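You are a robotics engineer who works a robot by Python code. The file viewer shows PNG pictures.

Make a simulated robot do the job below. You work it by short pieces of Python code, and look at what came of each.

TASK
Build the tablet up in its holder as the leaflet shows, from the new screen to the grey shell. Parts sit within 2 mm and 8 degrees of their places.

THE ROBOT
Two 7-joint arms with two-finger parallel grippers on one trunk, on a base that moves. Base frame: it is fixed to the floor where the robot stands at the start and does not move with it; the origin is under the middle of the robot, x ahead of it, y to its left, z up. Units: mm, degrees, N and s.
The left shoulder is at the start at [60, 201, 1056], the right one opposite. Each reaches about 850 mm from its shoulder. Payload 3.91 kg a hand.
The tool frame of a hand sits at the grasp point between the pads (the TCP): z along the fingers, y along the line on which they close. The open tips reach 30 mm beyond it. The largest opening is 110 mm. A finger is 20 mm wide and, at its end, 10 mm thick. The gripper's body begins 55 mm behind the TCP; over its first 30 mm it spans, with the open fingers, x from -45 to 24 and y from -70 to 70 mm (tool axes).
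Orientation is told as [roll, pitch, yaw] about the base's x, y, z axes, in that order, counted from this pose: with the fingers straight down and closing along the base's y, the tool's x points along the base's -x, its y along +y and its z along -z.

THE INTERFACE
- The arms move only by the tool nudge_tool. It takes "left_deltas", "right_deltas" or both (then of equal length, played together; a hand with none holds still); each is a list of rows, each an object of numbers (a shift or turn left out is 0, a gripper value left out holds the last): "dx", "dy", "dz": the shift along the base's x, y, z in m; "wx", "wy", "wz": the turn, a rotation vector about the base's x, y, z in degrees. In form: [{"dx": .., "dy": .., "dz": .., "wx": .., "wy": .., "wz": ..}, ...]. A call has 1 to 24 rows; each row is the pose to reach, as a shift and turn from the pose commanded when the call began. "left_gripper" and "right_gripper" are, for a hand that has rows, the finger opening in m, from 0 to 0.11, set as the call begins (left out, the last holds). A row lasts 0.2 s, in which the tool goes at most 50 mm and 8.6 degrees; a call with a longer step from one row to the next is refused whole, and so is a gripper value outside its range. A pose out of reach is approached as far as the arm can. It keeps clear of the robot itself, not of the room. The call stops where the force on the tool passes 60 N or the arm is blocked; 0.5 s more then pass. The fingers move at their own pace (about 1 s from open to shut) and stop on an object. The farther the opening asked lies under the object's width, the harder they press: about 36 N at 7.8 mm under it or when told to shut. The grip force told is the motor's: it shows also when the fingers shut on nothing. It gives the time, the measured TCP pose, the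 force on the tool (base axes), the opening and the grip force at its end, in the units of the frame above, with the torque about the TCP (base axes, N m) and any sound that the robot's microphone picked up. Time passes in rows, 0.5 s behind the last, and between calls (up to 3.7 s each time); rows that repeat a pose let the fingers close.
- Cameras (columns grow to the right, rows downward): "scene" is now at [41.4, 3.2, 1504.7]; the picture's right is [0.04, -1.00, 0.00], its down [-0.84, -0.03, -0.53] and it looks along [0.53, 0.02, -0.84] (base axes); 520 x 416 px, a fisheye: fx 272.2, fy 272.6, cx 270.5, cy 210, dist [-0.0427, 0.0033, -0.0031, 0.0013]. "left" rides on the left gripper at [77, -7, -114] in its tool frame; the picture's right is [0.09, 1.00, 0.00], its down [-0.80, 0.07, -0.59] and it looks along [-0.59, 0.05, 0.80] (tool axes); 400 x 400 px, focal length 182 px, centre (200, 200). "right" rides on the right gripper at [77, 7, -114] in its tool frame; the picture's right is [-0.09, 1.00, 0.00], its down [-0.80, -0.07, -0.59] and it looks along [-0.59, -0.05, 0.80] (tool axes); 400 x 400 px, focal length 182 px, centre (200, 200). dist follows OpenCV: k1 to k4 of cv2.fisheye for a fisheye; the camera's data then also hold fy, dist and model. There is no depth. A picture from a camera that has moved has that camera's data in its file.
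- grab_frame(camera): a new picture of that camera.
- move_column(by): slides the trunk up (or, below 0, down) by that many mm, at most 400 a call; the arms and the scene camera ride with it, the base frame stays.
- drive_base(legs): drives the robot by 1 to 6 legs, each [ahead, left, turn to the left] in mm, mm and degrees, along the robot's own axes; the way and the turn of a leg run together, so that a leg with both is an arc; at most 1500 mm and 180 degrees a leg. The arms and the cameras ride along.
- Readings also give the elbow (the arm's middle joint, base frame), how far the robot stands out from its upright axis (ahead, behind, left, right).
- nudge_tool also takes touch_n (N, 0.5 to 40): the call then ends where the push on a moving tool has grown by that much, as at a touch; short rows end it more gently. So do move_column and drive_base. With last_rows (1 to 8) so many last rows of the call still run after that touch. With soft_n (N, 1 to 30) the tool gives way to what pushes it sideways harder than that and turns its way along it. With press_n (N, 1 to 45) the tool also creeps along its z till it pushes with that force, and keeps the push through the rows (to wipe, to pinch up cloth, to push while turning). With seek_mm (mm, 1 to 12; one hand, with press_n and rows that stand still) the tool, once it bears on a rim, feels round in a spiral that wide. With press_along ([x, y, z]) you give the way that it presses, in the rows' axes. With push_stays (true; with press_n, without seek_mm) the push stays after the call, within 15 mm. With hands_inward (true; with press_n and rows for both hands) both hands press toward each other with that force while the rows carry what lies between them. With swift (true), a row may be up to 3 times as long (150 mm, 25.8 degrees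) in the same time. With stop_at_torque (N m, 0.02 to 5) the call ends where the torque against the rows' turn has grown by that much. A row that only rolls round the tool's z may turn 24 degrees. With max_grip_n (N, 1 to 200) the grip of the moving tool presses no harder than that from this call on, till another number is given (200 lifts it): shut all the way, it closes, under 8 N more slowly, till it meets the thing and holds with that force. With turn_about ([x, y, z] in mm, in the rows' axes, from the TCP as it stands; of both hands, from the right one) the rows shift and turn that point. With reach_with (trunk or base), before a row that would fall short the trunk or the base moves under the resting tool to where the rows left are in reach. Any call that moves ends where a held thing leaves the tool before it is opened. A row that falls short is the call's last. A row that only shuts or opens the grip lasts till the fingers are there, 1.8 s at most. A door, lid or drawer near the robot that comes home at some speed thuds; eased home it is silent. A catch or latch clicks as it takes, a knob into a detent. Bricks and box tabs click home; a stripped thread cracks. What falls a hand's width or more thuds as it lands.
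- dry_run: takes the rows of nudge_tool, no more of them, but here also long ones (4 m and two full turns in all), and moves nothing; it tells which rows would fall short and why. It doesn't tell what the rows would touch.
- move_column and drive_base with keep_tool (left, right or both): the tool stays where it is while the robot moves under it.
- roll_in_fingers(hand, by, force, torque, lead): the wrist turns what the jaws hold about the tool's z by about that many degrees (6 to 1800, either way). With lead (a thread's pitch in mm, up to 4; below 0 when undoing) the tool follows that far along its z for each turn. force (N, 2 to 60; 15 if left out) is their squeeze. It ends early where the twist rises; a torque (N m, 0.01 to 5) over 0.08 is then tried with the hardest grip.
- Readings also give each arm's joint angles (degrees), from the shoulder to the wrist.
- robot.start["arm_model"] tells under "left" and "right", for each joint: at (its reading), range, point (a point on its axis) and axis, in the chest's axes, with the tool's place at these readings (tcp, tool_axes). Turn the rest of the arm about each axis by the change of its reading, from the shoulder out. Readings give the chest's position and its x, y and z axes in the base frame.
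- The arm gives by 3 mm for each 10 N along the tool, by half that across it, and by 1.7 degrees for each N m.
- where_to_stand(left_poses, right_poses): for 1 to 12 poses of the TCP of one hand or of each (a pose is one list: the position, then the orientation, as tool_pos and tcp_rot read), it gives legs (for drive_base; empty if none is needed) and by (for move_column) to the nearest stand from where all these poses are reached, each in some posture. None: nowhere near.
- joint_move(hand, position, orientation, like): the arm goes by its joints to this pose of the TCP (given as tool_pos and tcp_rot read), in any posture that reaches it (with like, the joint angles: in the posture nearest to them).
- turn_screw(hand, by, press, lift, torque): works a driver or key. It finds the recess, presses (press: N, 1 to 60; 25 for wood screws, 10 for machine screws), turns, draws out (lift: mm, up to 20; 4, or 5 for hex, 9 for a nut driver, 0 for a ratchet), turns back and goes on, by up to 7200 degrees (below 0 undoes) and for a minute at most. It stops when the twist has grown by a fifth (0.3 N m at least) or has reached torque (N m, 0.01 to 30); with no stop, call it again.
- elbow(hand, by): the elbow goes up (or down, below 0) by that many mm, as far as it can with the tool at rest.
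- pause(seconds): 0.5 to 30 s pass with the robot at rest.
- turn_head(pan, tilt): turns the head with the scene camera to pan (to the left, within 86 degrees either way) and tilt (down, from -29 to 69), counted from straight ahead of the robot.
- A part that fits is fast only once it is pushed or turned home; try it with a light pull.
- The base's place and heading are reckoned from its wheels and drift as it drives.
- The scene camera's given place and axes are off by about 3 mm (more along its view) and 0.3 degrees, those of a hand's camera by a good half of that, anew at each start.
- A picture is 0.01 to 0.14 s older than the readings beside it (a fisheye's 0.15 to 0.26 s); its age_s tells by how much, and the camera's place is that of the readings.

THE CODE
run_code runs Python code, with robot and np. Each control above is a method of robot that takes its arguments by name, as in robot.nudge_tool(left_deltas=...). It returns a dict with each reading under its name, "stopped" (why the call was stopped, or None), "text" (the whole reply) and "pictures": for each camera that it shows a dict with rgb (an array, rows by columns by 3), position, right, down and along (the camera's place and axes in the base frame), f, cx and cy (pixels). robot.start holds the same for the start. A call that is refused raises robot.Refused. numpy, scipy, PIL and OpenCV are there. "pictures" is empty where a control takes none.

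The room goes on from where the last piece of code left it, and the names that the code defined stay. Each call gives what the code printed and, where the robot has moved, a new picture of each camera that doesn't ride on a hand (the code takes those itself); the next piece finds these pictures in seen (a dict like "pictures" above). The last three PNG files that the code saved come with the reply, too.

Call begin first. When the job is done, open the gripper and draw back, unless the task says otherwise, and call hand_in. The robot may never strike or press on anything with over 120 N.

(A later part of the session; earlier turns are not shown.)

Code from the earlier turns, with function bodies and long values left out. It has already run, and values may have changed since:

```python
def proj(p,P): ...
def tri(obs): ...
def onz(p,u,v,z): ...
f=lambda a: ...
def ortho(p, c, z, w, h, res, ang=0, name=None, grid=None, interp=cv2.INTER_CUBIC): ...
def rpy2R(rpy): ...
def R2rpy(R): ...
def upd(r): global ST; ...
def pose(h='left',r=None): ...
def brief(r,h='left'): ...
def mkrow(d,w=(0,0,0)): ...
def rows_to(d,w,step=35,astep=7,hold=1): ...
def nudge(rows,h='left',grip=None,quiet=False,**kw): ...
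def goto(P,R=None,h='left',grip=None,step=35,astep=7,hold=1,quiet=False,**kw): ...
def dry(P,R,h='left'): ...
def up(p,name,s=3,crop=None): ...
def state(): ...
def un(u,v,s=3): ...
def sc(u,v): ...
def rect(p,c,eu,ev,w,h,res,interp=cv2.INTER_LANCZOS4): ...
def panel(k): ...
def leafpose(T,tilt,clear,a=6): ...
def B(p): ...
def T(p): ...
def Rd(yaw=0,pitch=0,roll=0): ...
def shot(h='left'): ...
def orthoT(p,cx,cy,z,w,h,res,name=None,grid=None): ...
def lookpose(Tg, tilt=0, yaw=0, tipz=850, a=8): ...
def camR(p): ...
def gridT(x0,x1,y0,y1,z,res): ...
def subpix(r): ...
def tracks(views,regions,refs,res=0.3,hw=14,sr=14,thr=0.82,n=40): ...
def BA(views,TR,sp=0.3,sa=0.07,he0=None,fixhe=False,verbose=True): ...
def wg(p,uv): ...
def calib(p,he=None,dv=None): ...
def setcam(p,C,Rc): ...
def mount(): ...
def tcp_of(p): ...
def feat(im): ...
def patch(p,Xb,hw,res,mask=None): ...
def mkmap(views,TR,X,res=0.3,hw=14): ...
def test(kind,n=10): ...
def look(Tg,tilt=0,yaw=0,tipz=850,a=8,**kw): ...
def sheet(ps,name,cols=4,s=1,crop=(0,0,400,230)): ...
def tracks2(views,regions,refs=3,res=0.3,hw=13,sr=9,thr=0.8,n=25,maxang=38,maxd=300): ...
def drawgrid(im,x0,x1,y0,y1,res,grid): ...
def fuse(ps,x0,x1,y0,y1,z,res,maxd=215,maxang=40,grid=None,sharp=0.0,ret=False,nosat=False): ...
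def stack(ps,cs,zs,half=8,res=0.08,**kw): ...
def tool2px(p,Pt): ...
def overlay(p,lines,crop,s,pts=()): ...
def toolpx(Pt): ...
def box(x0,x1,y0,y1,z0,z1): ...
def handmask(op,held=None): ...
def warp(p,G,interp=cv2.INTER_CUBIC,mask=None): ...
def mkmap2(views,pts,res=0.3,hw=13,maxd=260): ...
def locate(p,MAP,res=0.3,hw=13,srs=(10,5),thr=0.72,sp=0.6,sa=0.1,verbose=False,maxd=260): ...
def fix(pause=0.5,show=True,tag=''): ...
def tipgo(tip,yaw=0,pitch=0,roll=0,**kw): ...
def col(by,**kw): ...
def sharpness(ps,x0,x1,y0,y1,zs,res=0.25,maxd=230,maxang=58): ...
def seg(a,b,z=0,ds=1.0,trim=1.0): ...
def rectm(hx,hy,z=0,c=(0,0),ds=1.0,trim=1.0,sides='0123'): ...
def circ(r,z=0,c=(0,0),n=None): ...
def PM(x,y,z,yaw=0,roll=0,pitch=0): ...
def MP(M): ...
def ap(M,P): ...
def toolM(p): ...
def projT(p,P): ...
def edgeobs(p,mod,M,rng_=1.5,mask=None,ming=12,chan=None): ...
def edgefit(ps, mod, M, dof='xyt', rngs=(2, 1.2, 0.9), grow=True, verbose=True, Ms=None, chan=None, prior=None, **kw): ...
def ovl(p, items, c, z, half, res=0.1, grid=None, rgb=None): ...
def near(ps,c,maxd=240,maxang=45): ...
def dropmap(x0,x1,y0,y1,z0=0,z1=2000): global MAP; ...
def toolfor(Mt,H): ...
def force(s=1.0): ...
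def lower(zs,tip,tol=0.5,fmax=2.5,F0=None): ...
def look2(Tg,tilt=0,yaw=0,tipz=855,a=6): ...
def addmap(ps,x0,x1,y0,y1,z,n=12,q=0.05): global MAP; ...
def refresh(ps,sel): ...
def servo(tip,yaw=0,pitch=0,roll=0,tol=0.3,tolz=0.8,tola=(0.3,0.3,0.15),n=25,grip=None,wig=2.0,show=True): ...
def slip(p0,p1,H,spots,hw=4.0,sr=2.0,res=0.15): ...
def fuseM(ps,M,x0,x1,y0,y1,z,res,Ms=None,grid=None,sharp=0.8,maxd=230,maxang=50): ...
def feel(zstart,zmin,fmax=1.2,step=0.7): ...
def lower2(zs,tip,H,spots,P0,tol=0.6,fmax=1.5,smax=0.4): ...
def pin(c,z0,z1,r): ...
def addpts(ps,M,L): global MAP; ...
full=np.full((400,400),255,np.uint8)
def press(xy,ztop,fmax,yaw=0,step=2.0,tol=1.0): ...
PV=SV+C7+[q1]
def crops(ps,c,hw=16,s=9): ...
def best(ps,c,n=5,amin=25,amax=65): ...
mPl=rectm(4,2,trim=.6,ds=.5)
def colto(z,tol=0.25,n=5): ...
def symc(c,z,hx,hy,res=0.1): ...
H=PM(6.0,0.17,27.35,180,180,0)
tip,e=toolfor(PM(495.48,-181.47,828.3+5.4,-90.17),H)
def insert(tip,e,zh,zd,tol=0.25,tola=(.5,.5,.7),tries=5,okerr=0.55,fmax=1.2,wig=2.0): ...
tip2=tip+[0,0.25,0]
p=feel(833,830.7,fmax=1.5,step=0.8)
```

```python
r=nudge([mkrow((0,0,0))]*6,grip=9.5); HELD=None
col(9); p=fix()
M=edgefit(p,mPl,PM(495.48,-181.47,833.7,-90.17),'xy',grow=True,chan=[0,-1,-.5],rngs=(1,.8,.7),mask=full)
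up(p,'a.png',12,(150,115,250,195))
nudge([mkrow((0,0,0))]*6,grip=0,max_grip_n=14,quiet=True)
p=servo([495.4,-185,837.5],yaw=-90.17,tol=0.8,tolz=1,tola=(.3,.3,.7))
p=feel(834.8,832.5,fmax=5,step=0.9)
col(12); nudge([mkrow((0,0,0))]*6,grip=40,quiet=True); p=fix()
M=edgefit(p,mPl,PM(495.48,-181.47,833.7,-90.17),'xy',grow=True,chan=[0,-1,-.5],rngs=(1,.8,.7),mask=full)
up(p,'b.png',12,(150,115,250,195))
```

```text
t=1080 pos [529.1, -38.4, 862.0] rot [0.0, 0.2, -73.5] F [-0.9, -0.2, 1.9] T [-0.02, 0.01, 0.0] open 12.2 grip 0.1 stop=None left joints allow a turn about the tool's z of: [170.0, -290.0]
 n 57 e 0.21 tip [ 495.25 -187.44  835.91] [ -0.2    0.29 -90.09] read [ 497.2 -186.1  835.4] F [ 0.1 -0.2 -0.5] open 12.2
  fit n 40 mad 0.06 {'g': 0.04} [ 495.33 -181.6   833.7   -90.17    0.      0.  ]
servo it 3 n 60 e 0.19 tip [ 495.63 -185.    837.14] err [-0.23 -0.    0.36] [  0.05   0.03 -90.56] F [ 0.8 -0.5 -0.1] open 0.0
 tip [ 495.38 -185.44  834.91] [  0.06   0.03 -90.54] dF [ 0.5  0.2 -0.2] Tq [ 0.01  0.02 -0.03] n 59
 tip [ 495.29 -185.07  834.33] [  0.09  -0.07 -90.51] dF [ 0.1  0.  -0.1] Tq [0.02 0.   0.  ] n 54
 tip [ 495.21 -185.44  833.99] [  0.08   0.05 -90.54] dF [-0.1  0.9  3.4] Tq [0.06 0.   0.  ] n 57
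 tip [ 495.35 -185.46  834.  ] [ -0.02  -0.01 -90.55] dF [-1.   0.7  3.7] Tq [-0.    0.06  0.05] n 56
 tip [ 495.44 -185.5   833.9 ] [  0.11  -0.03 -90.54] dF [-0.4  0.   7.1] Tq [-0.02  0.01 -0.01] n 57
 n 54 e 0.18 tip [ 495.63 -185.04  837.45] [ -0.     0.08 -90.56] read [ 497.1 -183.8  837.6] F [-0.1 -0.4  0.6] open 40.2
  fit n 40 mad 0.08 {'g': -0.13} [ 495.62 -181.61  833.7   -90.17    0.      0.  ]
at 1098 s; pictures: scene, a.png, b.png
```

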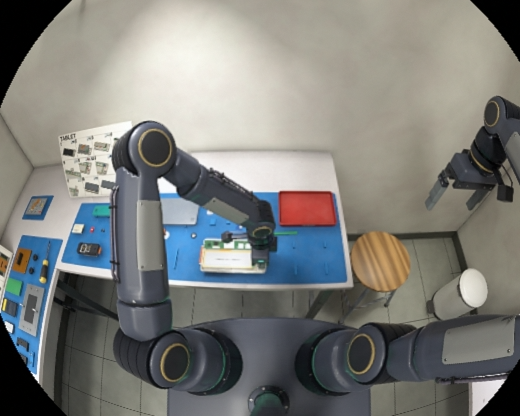

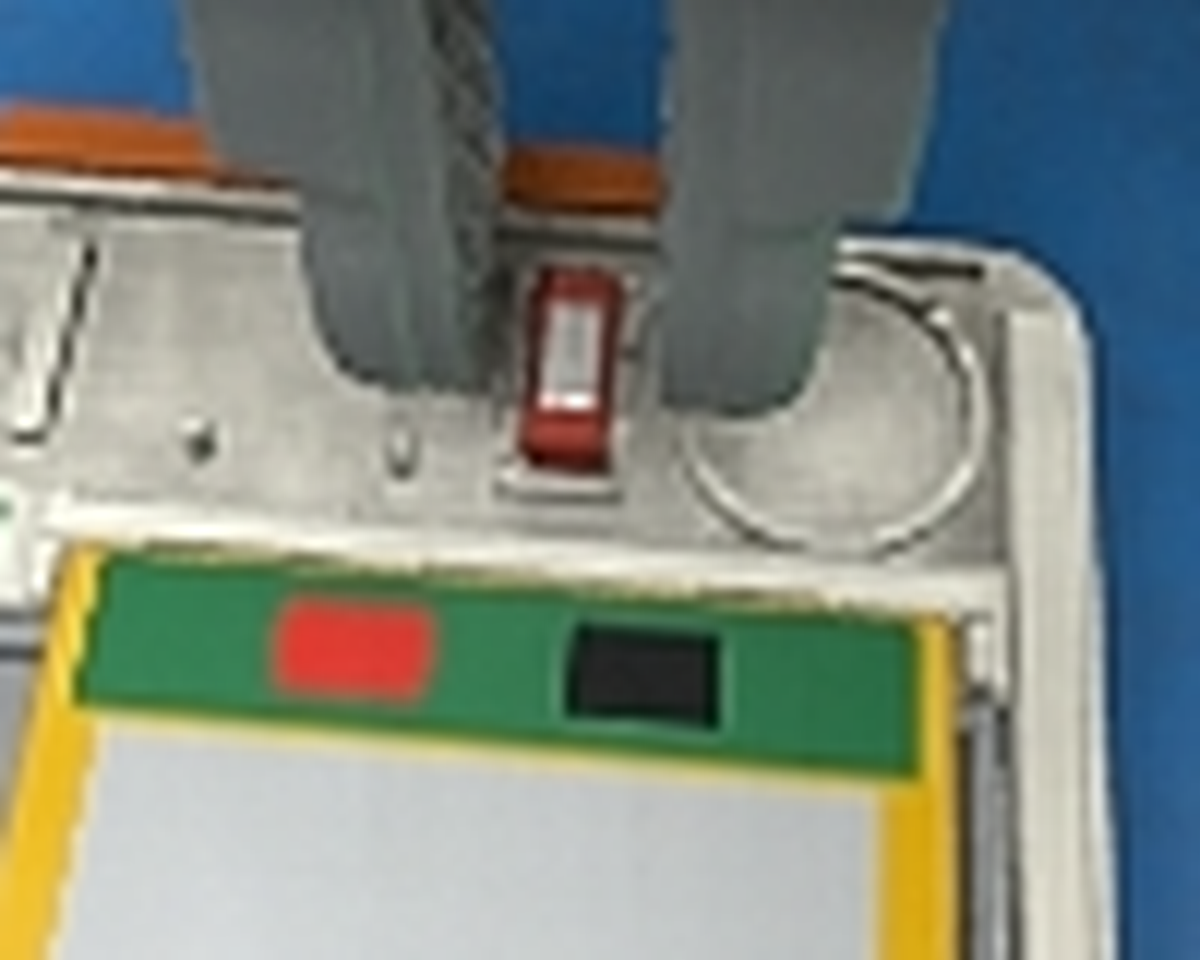

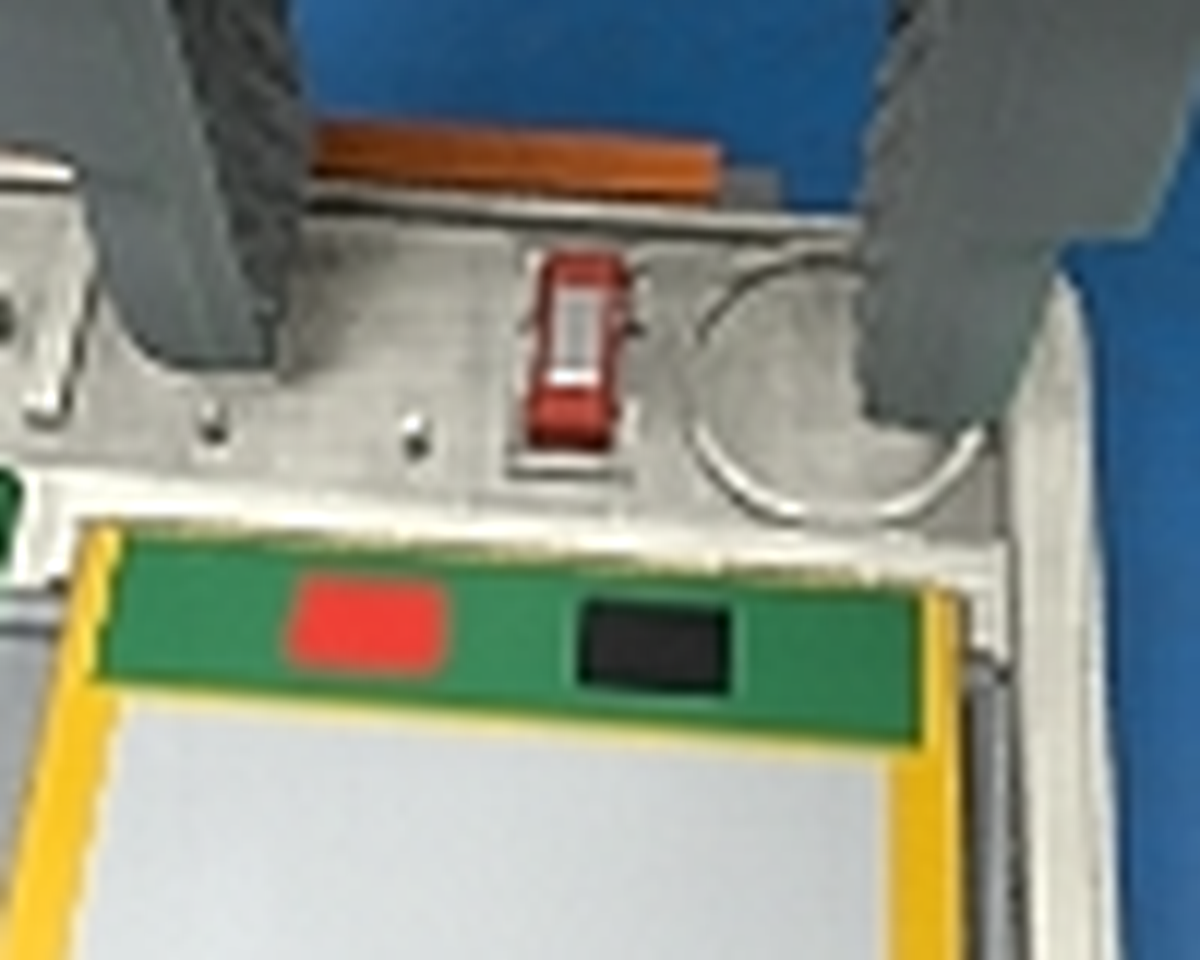

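```python
dropmap(487,504,-193,-170,825,840)
ps=near(PV,[596,53,807],215,42); print(len(ps))
Mm=edgefit(ps,circ(6.5),PM(596,53.2,807.2),'xyz',grow=True,chan=[-1,-1,-1],rngs=(1,.8,.7))
Mdisc=edgefit(near(PV,[596,53,807],215,22),circ(9.8),PM(596,53.2,804.7),'xy',grow=True,chan=[0,0,1],rngs=(1,.8,.7))
c_=Mm[:3,3]
tipgo([520,-120,855],yaw=-50,quiet=True,grip=20)
tipgo([c_[0],c_[1],850],yaw=0,quiet=True,step=25)
tipgo([c_[0],c_[1],822],yaw=0,quiet=True,step=10)
p=servo([c_[0],c_[1],811],yaw=0,tol=(0.6,0.35),tolz=1,tola=(.2,.3,1))
p=colto(805.5); Pb=p
M0=edgefit(p,circ(6.5),Mm,'xy',grow=True,chan=[-1,-1,-1],rngs=(1,.8,.7),mask=full)
up(p,'a.png',12,(150,125,250,195))
```

```text
map 158 152
15
  fit n 434 mad 0.11 {'g': 0.01} [596.24  53.49 807.26   0.     0.     0.  ]
  fit n 228 mad 0.09 {'g': 0.4} [596.44  53.54 804.7    0.     0.     0.  ]
servo it 4 n 19 e 0.14 tip [595.8   53.21 811.4 ] err [ 0.44  0.28 -0.4 ] [0.15 0.24 0.03] F [ 1.  -0.3  0. ] open 20.1
colto [594.88  53.43 805.74] [0.17 0.21 0.05] F [-0.2  1.2  0.4] n 13
  fit n 47 mad 0.07 {'g': 0.16} [596.1   53.32 807.26   0.     0.     0.  ]
at 1112 s; pictures: scene, a.png
```

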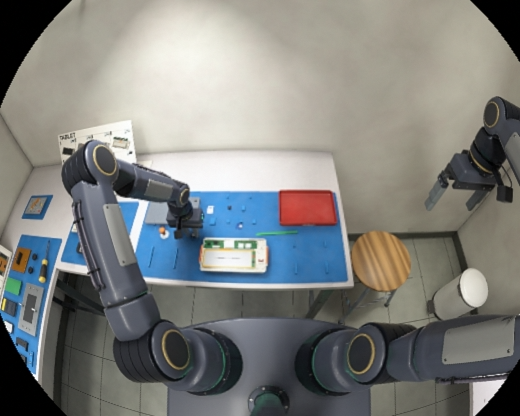

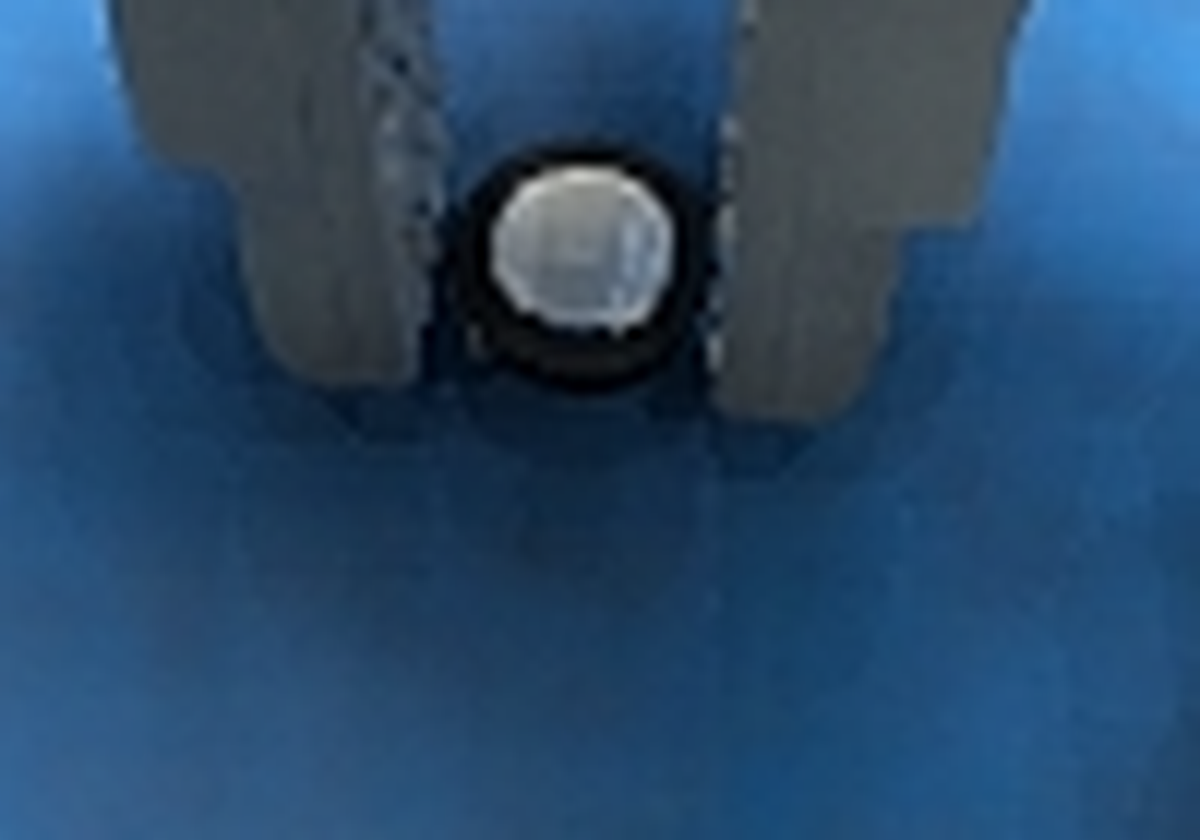

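```python
import inspect
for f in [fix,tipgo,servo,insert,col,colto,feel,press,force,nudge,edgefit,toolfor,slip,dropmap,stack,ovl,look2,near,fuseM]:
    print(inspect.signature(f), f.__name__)
p=fix()
print(p['tip'],p['open'])
up(p,'a.png',8,(140,110,260,210))
```

```text
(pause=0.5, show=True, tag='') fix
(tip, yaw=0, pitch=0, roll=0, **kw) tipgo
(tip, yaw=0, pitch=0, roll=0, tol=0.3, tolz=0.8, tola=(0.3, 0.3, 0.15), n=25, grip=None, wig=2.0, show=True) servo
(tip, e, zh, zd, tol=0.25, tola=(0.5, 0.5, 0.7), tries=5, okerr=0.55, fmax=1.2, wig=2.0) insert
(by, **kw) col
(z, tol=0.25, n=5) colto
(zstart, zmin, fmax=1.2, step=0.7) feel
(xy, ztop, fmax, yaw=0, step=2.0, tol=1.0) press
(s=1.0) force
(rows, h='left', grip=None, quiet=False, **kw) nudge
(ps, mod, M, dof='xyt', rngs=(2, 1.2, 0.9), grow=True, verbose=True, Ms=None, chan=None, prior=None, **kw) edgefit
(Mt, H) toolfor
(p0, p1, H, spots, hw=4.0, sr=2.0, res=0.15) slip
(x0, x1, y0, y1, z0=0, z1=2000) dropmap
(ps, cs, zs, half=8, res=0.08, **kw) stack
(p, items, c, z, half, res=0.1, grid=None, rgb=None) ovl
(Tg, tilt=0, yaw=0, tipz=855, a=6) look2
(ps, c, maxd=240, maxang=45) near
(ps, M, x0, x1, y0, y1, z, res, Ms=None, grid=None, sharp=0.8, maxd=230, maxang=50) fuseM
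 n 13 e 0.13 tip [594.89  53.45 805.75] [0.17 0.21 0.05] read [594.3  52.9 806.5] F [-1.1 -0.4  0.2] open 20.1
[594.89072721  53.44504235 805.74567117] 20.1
at 1112 s; pictures: scene, a.png
```

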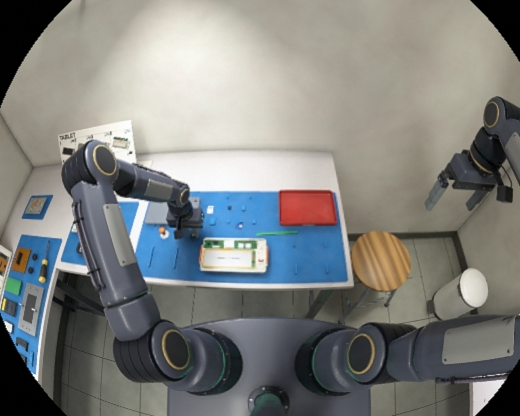

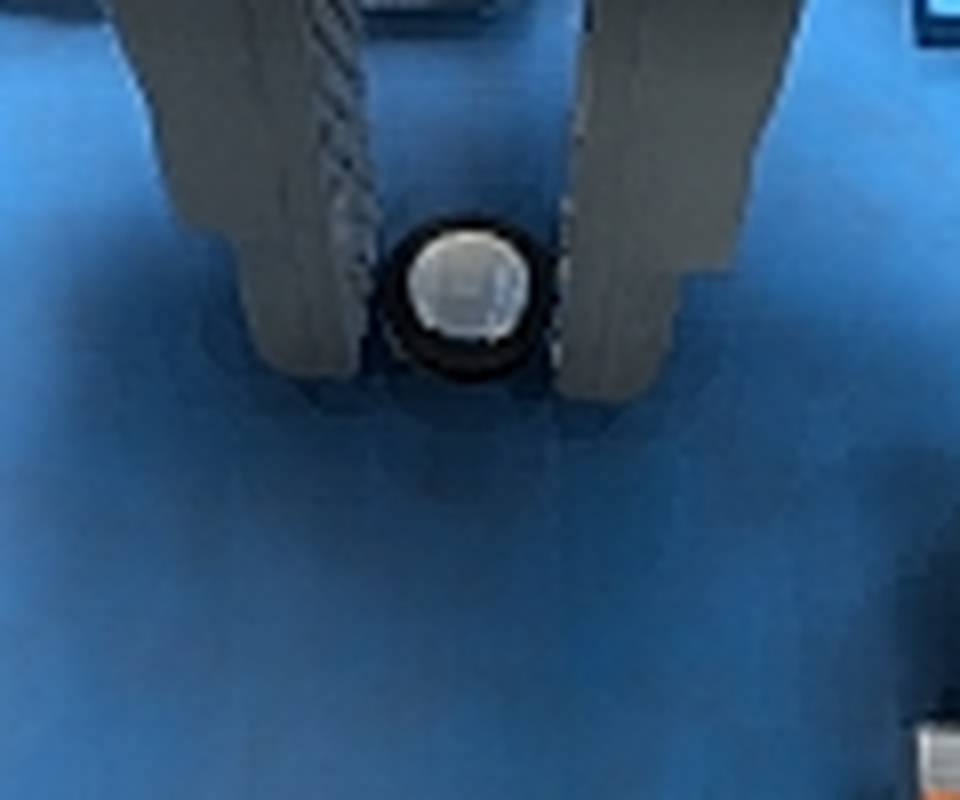

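```python
Pb=p
r=nudge([mkrow((0,0,0))]*12,grip=10.5,max_grip_n=9)
print(r['text'][:900])
Pg=fix()
up(Pg,'a.png',12,(150,125,250,195))
```

```text
t=1115 pos [555.5, 218.1, 836.5] rot [0.3, 0.3, 16.4] F [0.0, 0.7, 1.1] T [0.0, 0.03, -0.03] open 12.0 grip 12.5 stop=None left joints allow a turn about the tool's z of: [210.0, -230.0]
t: 1115.1
left_tool_pos: [555.5, 218.1, 836.5]
left_tcp_rot: [0.3, 0.3, 16.4]
left_wrist_force: [0.0, 0.7, 1.1]
left_mean force: [-0.21, 0.14, 0.94]
left_ft_torque: [0.0, 0.03, -0.03]
left_opening: 12.0
left_finger_force: 12.5
left_joint angles: [12.1, 54.7, 0.7, 95.0, -40.4, 32.6, 23.0]
left_elbow: [390.9, 236.2, 1304.7]
right_tool_pos: [577.6, -435.7, 1242.0]
right_tcp_rot: [0.0, 0.1, 16.6]
right_wrist_force: [0.0, 0.1, -0.5]
right_mean force: [0.06, -0.07, -0.17]
right_ft_torque: [0.02, 0.03, -0.04]
right_opening: 110.0
right_finger_force: 0.0
right_joint angles: [5.8, -8.1, -6.0, 95.8, -20.5, 88.2, -11.8]
right_elbow: [265.4, -462.2, 1458.7]
left joints allow a turn about the tool's z of: [210.0, -230.0]
trunk travel left (down, up): [-584.0, 6.0]
robot x, y, heading: [161.6, -166.9, 16.8]
stands out: [541.0, 287.0, 390.0, 446.0]
chest position: [165.1, -167.0, 1140.9]
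chest axes: [[
 n 12 e 0.18 tip [594.97  53.04 805.9 ] [0.21 0.14 0.05] read [594.4  52.5 806.5] F [0.1 0.5 0.7] open 12.0
at 1116 s; pictures: scene, a.png
```

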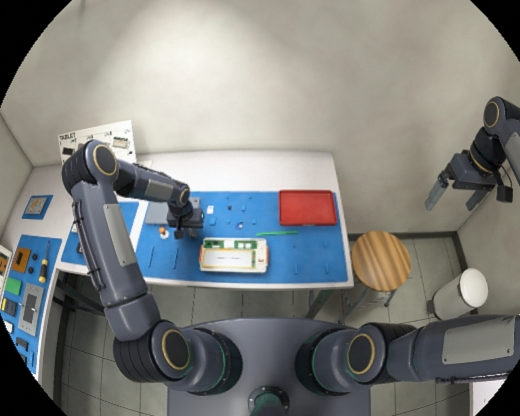

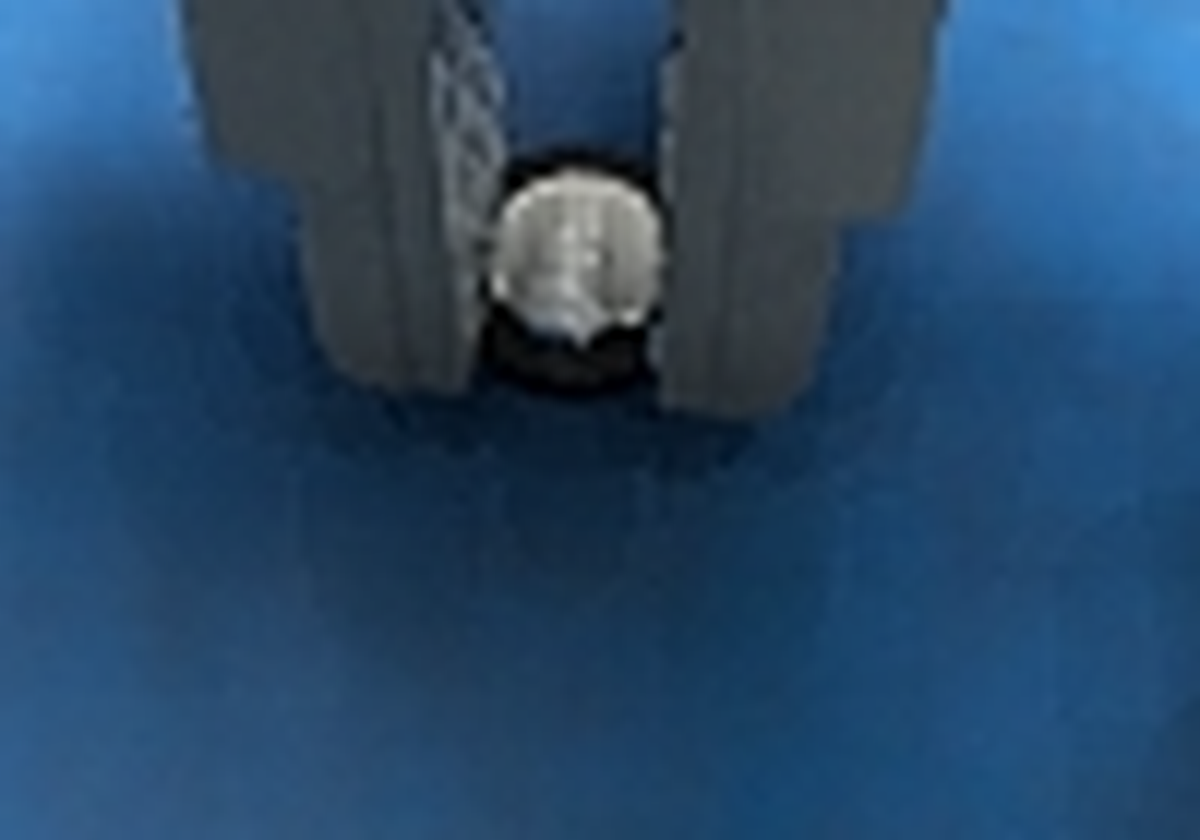

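```python
dropmap(583,609,41,66,800,812)
M0=Mm.copy(); print(MP(M0) if callable(MP) else '')
Hs=np.linalg.inv(toolM(Pg))@Mm
print(np.round(Hs,2))
col(4)
P1=fix()
up(P1,'a.png',12,(150,125,250,195))
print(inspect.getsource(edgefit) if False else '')
```

```text
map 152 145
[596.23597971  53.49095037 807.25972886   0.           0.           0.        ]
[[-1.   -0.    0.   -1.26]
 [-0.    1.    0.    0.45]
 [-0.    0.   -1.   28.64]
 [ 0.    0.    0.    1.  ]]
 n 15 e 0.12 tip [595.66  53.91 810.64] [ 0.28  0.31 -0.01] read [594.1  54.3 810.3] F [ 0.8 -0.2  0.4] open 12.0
at 1117 s; pictures: scene, a.png
```

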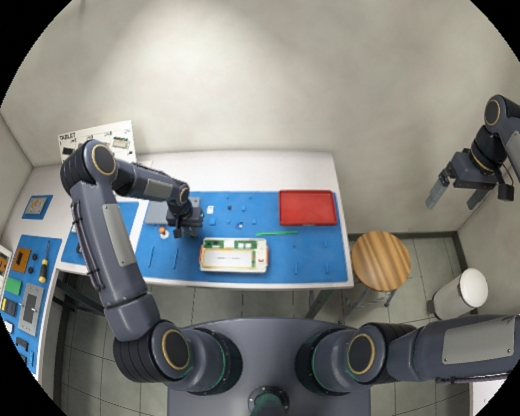

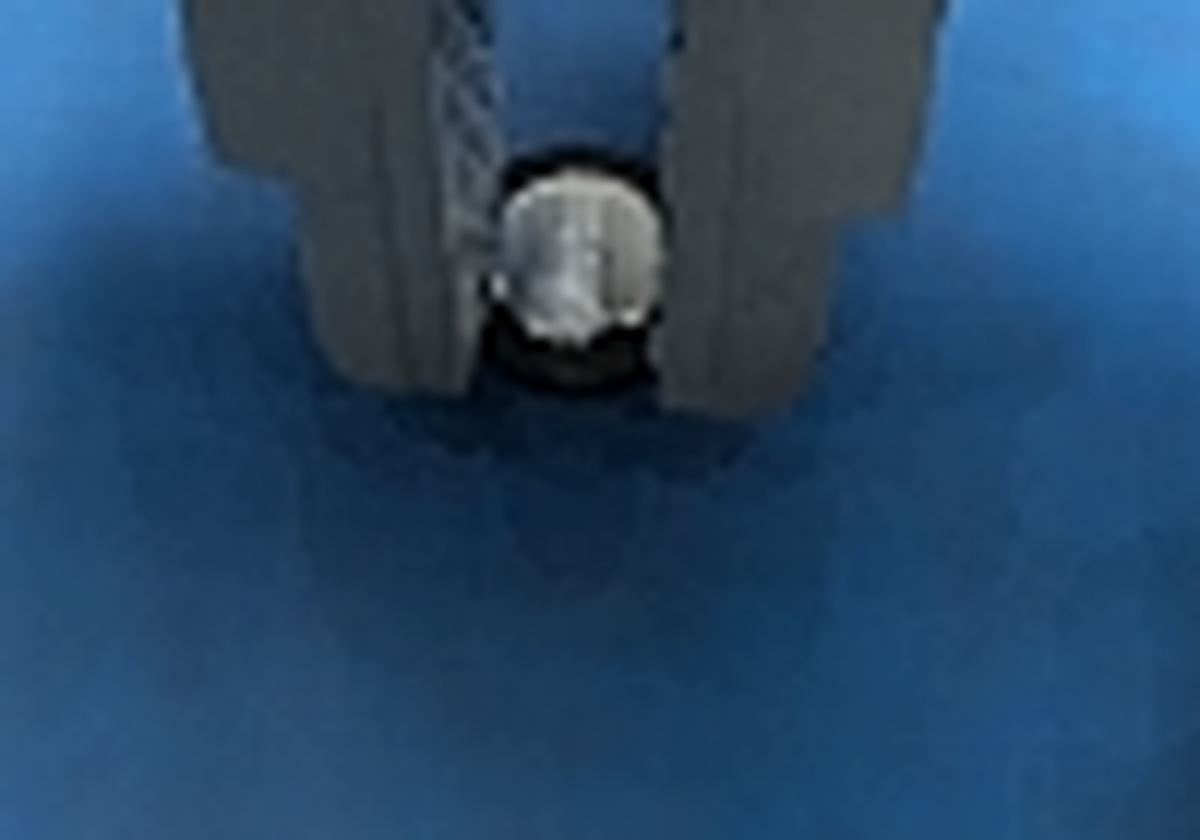

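```python
Hs=PM(-1.26,0.2,28.64,180,180,0)
print(np.round(Hs,2))
for pp in (Pg,P1):
    out=edgefit([pp],circ(6.5,0),Hs,dof='xy',grow=False,chan=[-1,-1,-1],Ms=[toolM(pp)],mask=full)
    print(type(out), out if not isinstance(out,tuple) else [np.round(o,2) for o in out[:1]])
```

```text
[[-1.    0.    0.   -1.26]
 [ 0.    1.    0.    0.2 ]
 [ 0.    0.   -1.   28.64]
 [ 0.    0.    0.    1.  ]]
  fit n 51 mad 0.19 {} [ -0.77   0.26  28.64 180.   180.     0.  ]
<class 'numpy.ndarray'> [[-1.          0.          0.         -0.77338918]
 [ 0.          1.          0.          0.26402674]
 [ 0.          0.         -1.         28.64      ]
 [ 0.          0.          0.          1.        ]]
  fit n 47 mad 0.25 {} [ -0.74   0.34  28.64 180.   180.     0.  ]
<class 'numpy.ndarray'> [[-1.          0.          0.         -0.74198058]
 [ 0.          1.          0.          0.33964448]
 [ 0.          0.         -1.         28.64      ]
 [ 0.          0.          0.          1.        ]]
at 1117 s; pictures: none, as the robot has not moved
```

```python
Hs=PM(-1.0,0.25,28.64,180,180,0)
HELD=ap(Hs,box(-10.5,10.5,-10.5,10.5,-5.5,0.5)) if True else None
print(HELD.shape)
tipgo((595,53.4,856),0,step=8)
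P2=fix()
up(P2,'a.png',12,(150,125,250,195))
```

```text
(8, 3)
t=1119 pos [557.2, 219.3, 886.2] rot [-0.1, -0.6, 16.4] F [-0.6, 0.1, 1.2] T [0.01, -0.03, -0.02] open 12.0 grip 12.7 stop=None left joints allow a turn about the tool's z of: [210.0, -230.0]
 n 21 e 0.17 tip [596.7   52.05 856.48] [-0.2  -0.31 -0.06] read [595.9  51.5 856.7] F [-0.1 -0.2 -0.2] open 12.0
at 1119 s; pictures: scene, a.png
```

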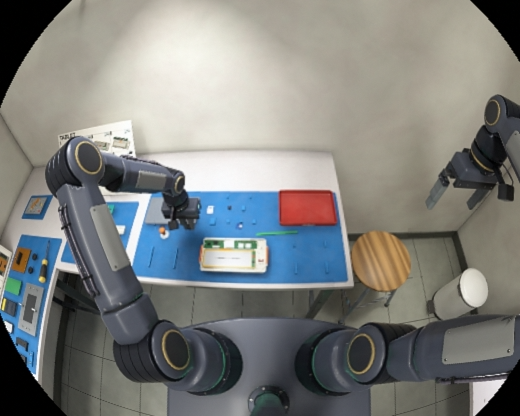

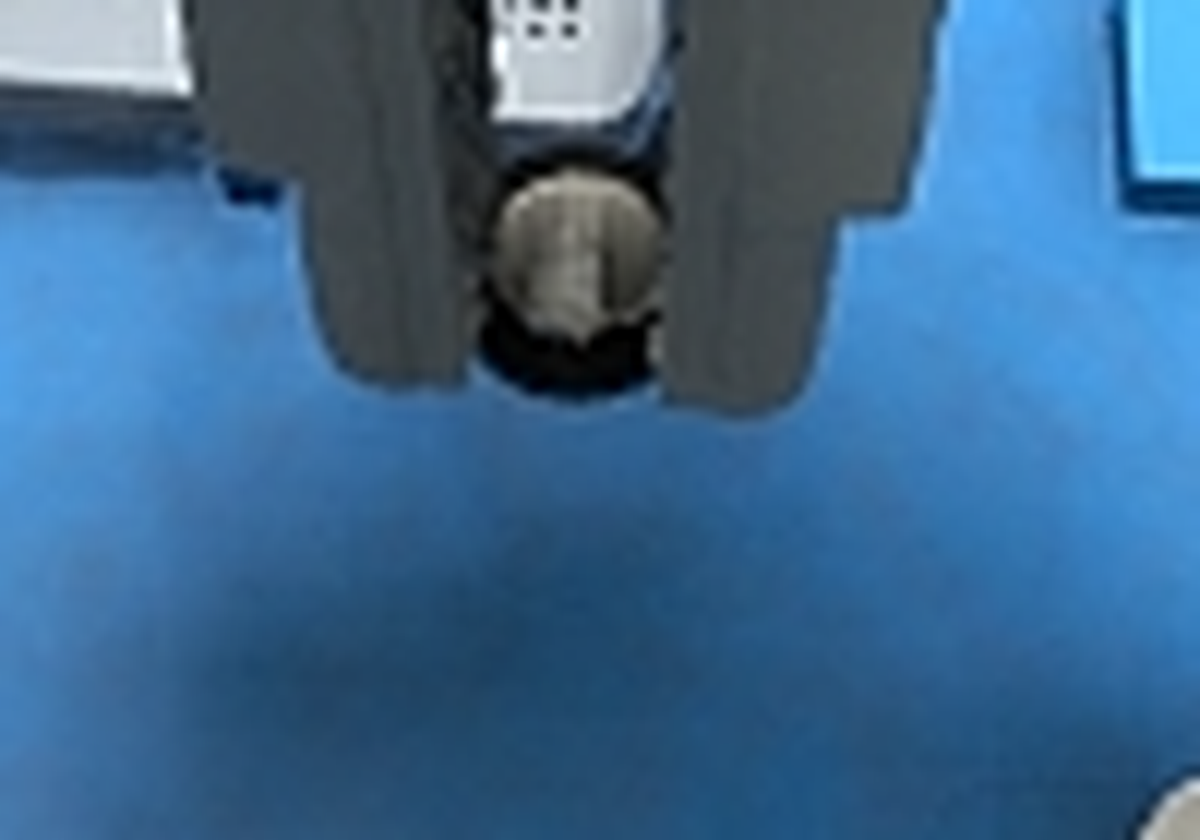

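```python
import types
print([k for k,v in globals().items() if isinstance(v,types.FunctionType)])
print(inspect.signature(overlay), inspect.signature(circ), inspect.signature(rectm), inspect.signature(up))
m=circ(10,-5.36); print(type(m), [np.shape(a) for a in m] if isinstance(m,(tuple,list)) else m.shape)
print(P2.keys())
```

```text
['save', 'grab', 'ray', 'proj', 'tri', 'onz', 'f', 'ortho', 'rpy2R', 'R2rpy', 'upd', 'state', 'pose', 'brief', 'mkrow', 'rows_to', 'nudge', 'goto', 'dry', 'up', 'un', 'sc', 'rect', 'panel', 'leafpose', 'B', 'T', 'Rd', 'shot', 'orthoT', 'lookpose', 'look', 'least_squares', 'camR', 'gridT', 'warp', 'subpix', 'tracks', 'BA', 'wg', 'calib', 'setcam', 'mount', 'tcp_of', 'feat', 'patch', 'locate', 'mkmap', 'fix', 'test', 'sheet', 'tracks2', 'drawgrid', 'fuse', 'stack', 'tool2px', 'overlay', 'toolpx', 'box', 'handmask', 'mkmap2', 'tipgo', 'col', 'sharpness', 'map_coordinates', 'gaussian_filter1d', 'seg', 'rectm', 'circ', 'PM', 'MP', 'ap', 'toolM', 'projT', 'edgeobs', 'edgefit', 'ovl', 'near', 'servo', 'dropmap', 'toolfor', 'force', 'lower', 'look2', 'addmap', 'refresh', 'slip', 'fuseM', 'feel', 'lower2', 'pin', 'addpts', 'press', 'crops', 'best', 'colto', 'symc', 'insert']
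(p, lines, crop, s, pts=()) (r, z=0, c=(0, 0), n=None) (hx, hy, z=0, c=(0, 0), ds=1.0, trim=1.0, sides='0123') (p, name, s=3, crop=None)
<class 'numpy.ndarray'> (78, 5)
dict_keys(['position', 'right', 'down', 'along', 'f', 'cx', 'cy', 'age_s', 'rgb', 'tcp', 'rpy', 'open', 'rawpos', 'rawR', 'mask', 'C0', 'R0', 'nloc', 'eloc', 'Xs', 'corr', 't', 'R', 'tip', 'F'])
at 1119 s; pictures: none, as the robot has not moved
```

```python
from PIL import Image, ImageDraw
def draw(p,items,crop=(150,125,250,195),s=12,name='a.png'):
    im=Image.fromarray(p['rgb'].astype(np.uint8)).crop(crop).resize(((crop[2]-crop[0])*s,(crop[3]-crop[1])*s),Image.BICUBIC)
    d=ImageDraw.Draw(im)
    for P,colr in items:
        uv=projT(p,P)
        uv=uv[0] if isinstance(uv,tuple) else uv
        for u,v in np.array(uv)[:,:2]:
            x=(u+0.5-crop[0])*s; y=(v+0.5-crop[1])*s
            d.ellipse([x-1.5,y-1.5,x+1.5,y+1.5],fill=colr)
    im.save(name)
print(np.shape(projT(P2,np.array([[596,52,850.],[590,52,850]]))), projT(P2,np.array([[596,52,850.],[590,52,850]])))
Mw=toolM(P2)@Hs
draw(P2,[(ap(Mw,circ(10,-5.36)[:,:3]),'red'),(ap(Mw,circ(10,-2.56)[:,:3]),'yellow'),(ap(Mw,circ(6.5,0)[:,:3]),'lime')])
```

```text
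(2, 2) [[201.17414735 167.85747105]
 [201.79344126 161.77325328]]
at 1119 s; pictures: a.png
```

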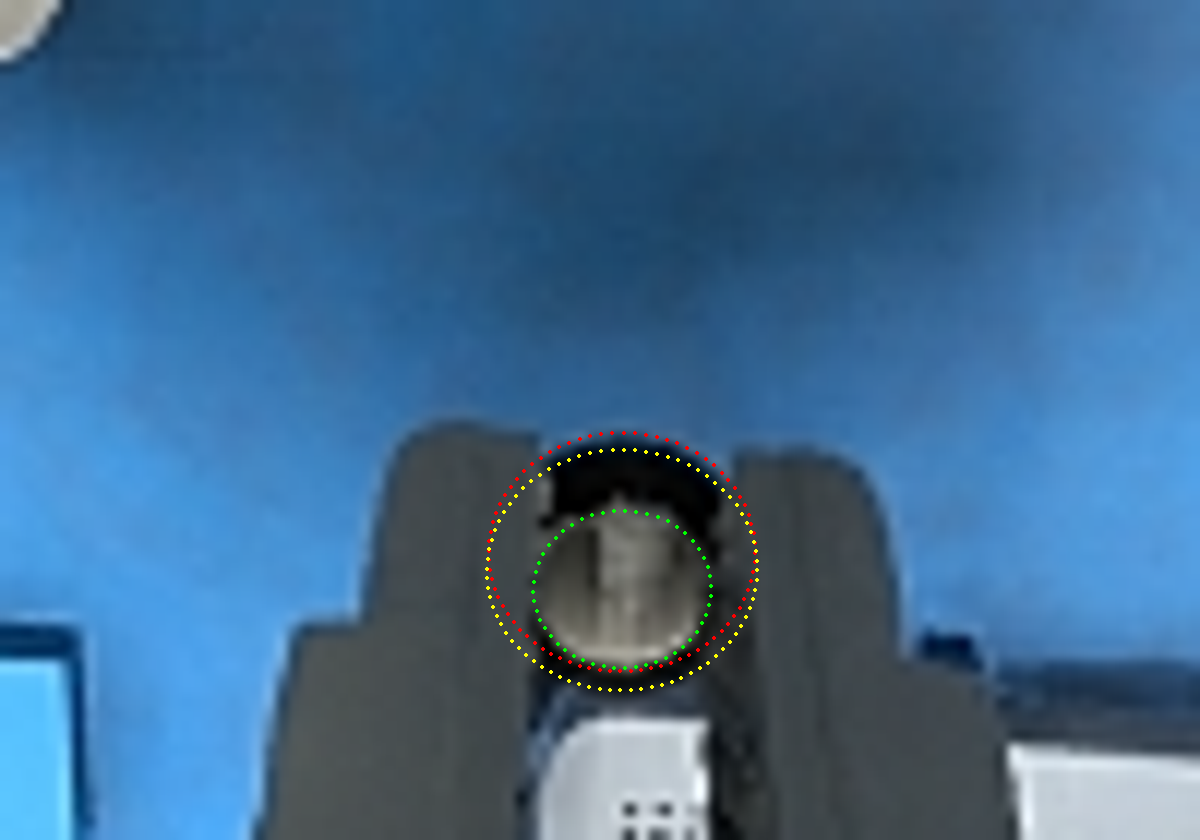

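```python
Hs=PM(-1.26,0.25,28.64,180,180,0)
HELD=ap(Hs,box(-10.5,10.5,-10.5,10.5,-5.5,0.5))
Mt=PM(476.49,-181.26,835.7,-90,0,0)
tip,e=toolfor(Mt,Hs); print(tip,e)
tipgo((tip[0],tip[1],856),-90,step=15,astep=5)
P3=fix()
tipgo((tip[0],tip[1],842),-90,step=5)
P4=fix()
Mw=toolM(P4)@Hs; print(MP(Mw))
draw(P4,[(ap(Mw,circ(10,-5.36)[:,:3]),'red'),(ap(Mw,circ(6.5,0)[:,:3]),'lime'),(circ(10.5,831.2,(476.49,-181.26))[:,:3],'cyan')],crop=(140,110,260,210),s=10)
```

```text
[ 476.24 -180.    834.34] [  0.   0. -90.]
t=1125 pos [510.0, -38.8, 886.2] rot [-0.1, 0.3, -73.4] F [1.2, -0.2, -0.4] T [-0.01, -0.02, 0.01] open 12.0 grip 12.0 stop=None left joints allow a turn about the tool's z of: [170.0, -290.0]
 n 60 e 0.18 tip [ 477.14 -180.76  855.92] [ -0.23   0.42 -89.81] read [ 478.1 -180.6  855.7] F [-0.4  0.2  0.1] open 12.0
t=1127 pos [505.5, -37.5, 871.3] rot [0.3, 0.1, -73.9] F [0.0, -0.5, 0.3] T [-0.01, 0.02, -0.01] open 12.0 grip 12.8 stop=None left joints allow a turn about the tool's z of: [170.0, -290.0]
 n 51 e 0.20 tip [ 472.97 -179.39  841.29] [  0.2    0.08 -90.37] read [ 474.4 -178.4  841.4] F [0.1 0.8 0.2] open 12.0
[ 473.209474   -180.65330616  842.65053068  -90.3744316     0.19516121    0.07888224]
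at 1127 s; pictures: scene, a.png
```

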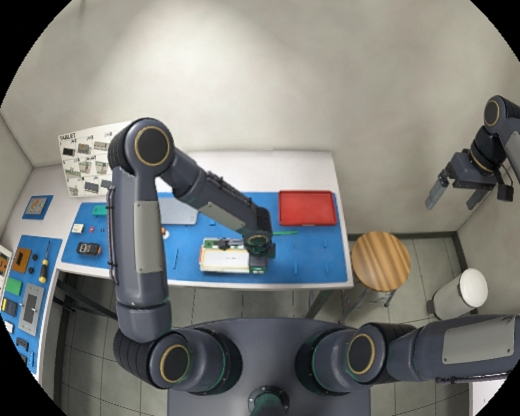

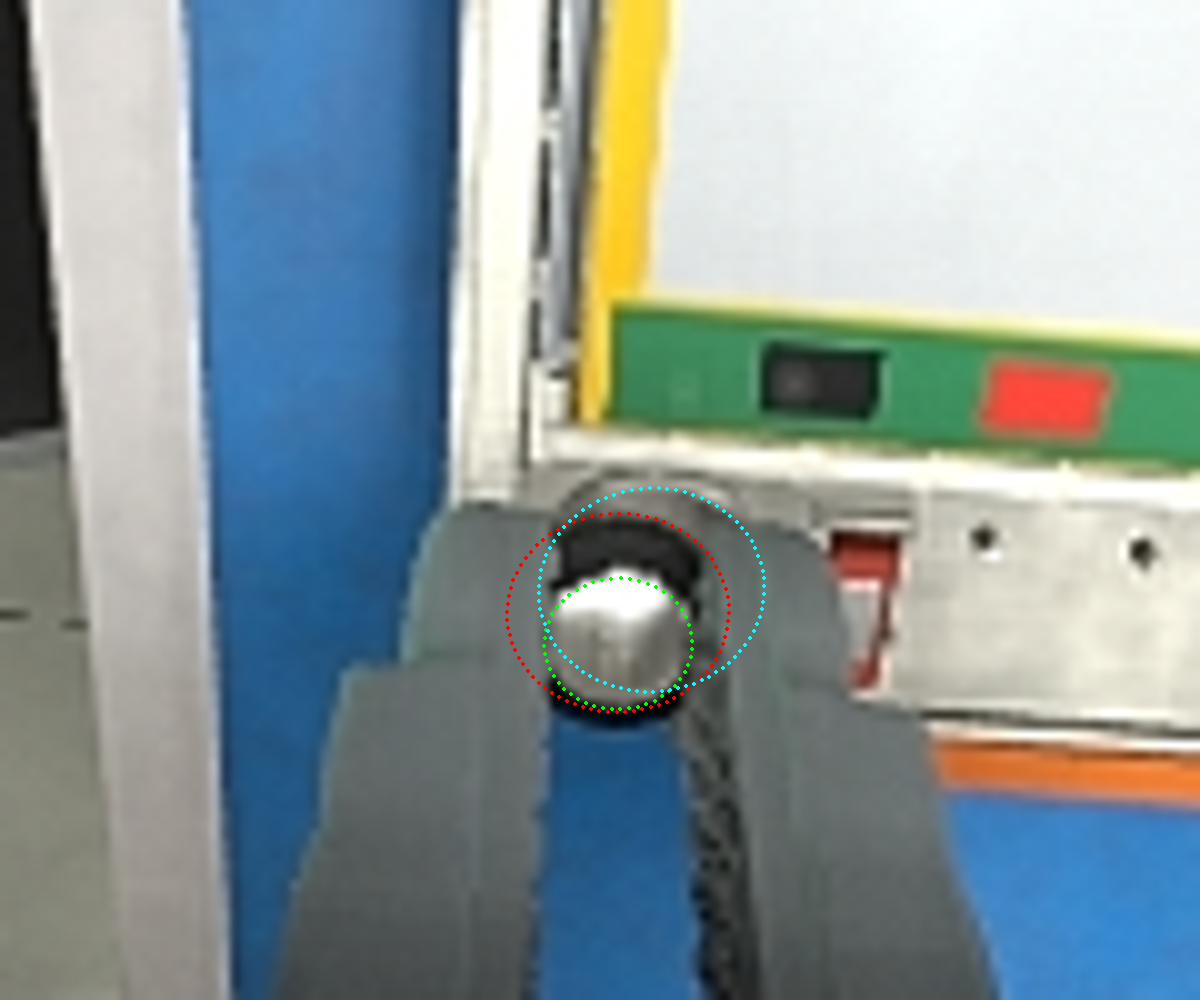

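```python
out=insert(tip,e,837.0,834.5)
P5=fix()
Mw=toolM(P5)@Hs; print(MP(Mw))
draw(P5,[(ap(Mw,circ(10,-5.36)[:,:3]),'red'),(circ(10.5,831.2,(476.49,-181.26))[:,:3],'cyan')],crop=(160,130,240,195),s=14)
```

```text
servo it 6 n 49 e 0.19 tip [ 476.05 -180.12  837.43] err [ 0.19  0.12 -0.43] [  0.26  -0.11 -89.96] F [-0.5 -0.5 -0.1] open 12.0
 down: tip [ 475.79 -180.2   834.43] err [-0.45 -0.2 ] [  0.24  -0.04 -89.93] dF [-0.1  0.4 -0.3] open 12.0
 n 48 e 0.21 tip [ 475.79 -180.19  834.48] [  0.23  -0.03 -89.93] read [ 477.5 -179.9  834.8] F [ 1.2 -0.6 -1.2] open 12.0
[ 476.03239172 -181.44855528  835.8463213   -89.92882814    0.2321142    -0.03347013]
at 1136 s; pictures: scene, a.png
```

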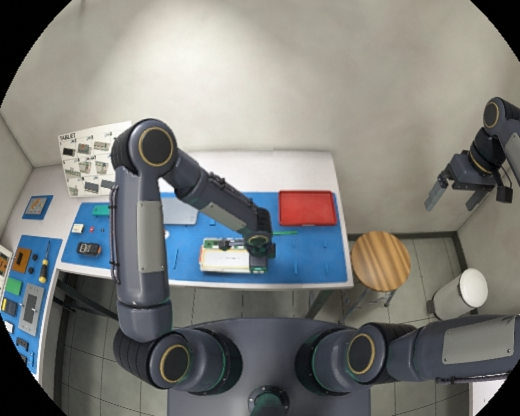

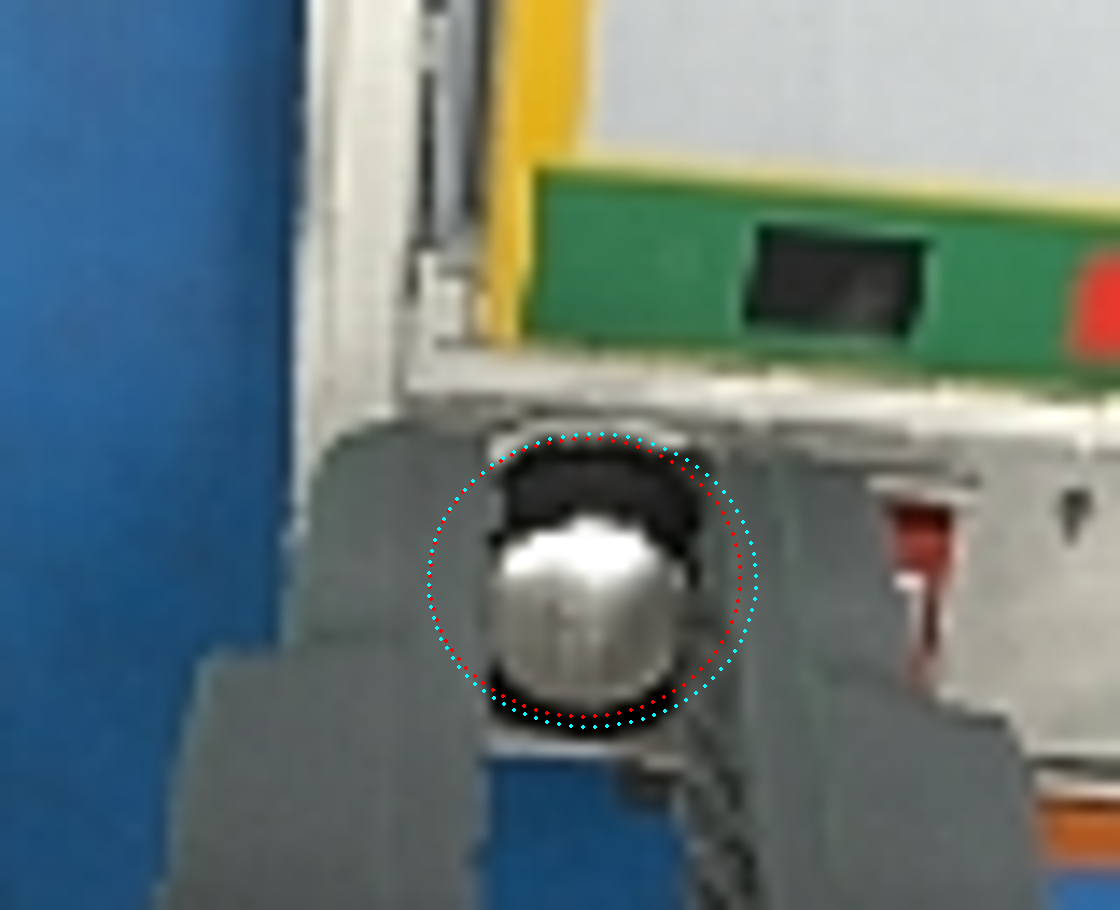

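```python
r=nudge([mkrow((0,0,0))]*6,grip=16)
print([l for l in r['text'].split('\n') if 'heard' in l or 'sound' in l])
HELD=None
P6=fix()
draw(P6,[(circ(6.5,833.66,(476.49,-181.26))[:,:3],'lime'),(circ(10.5,831.2,(476.49,-181.26))[:,:3],'cyan')],crop=(160,130,240,195),s=14)
```

```text
t=1137 pos [509.1, -37.7, 865.1] rot [0.1, 0.0, -73.5] F [0.0, 0.0, 0.0] T [-0.01, 0.0, -0.01] open 16.1 grip 0.0 stop=None left joints allow a turn about the tool's z of: [170.0, -290.0]
[]
 n 49 e 0.21 tip [ 475.66 -179.83  835.03] [  0.12  -0.04 -89.93] read [ 477.8 -179.9  835.1] F [-0.3  0.3  0.1] open 16.1
at 1138 s; pictures: scene, a.png
```

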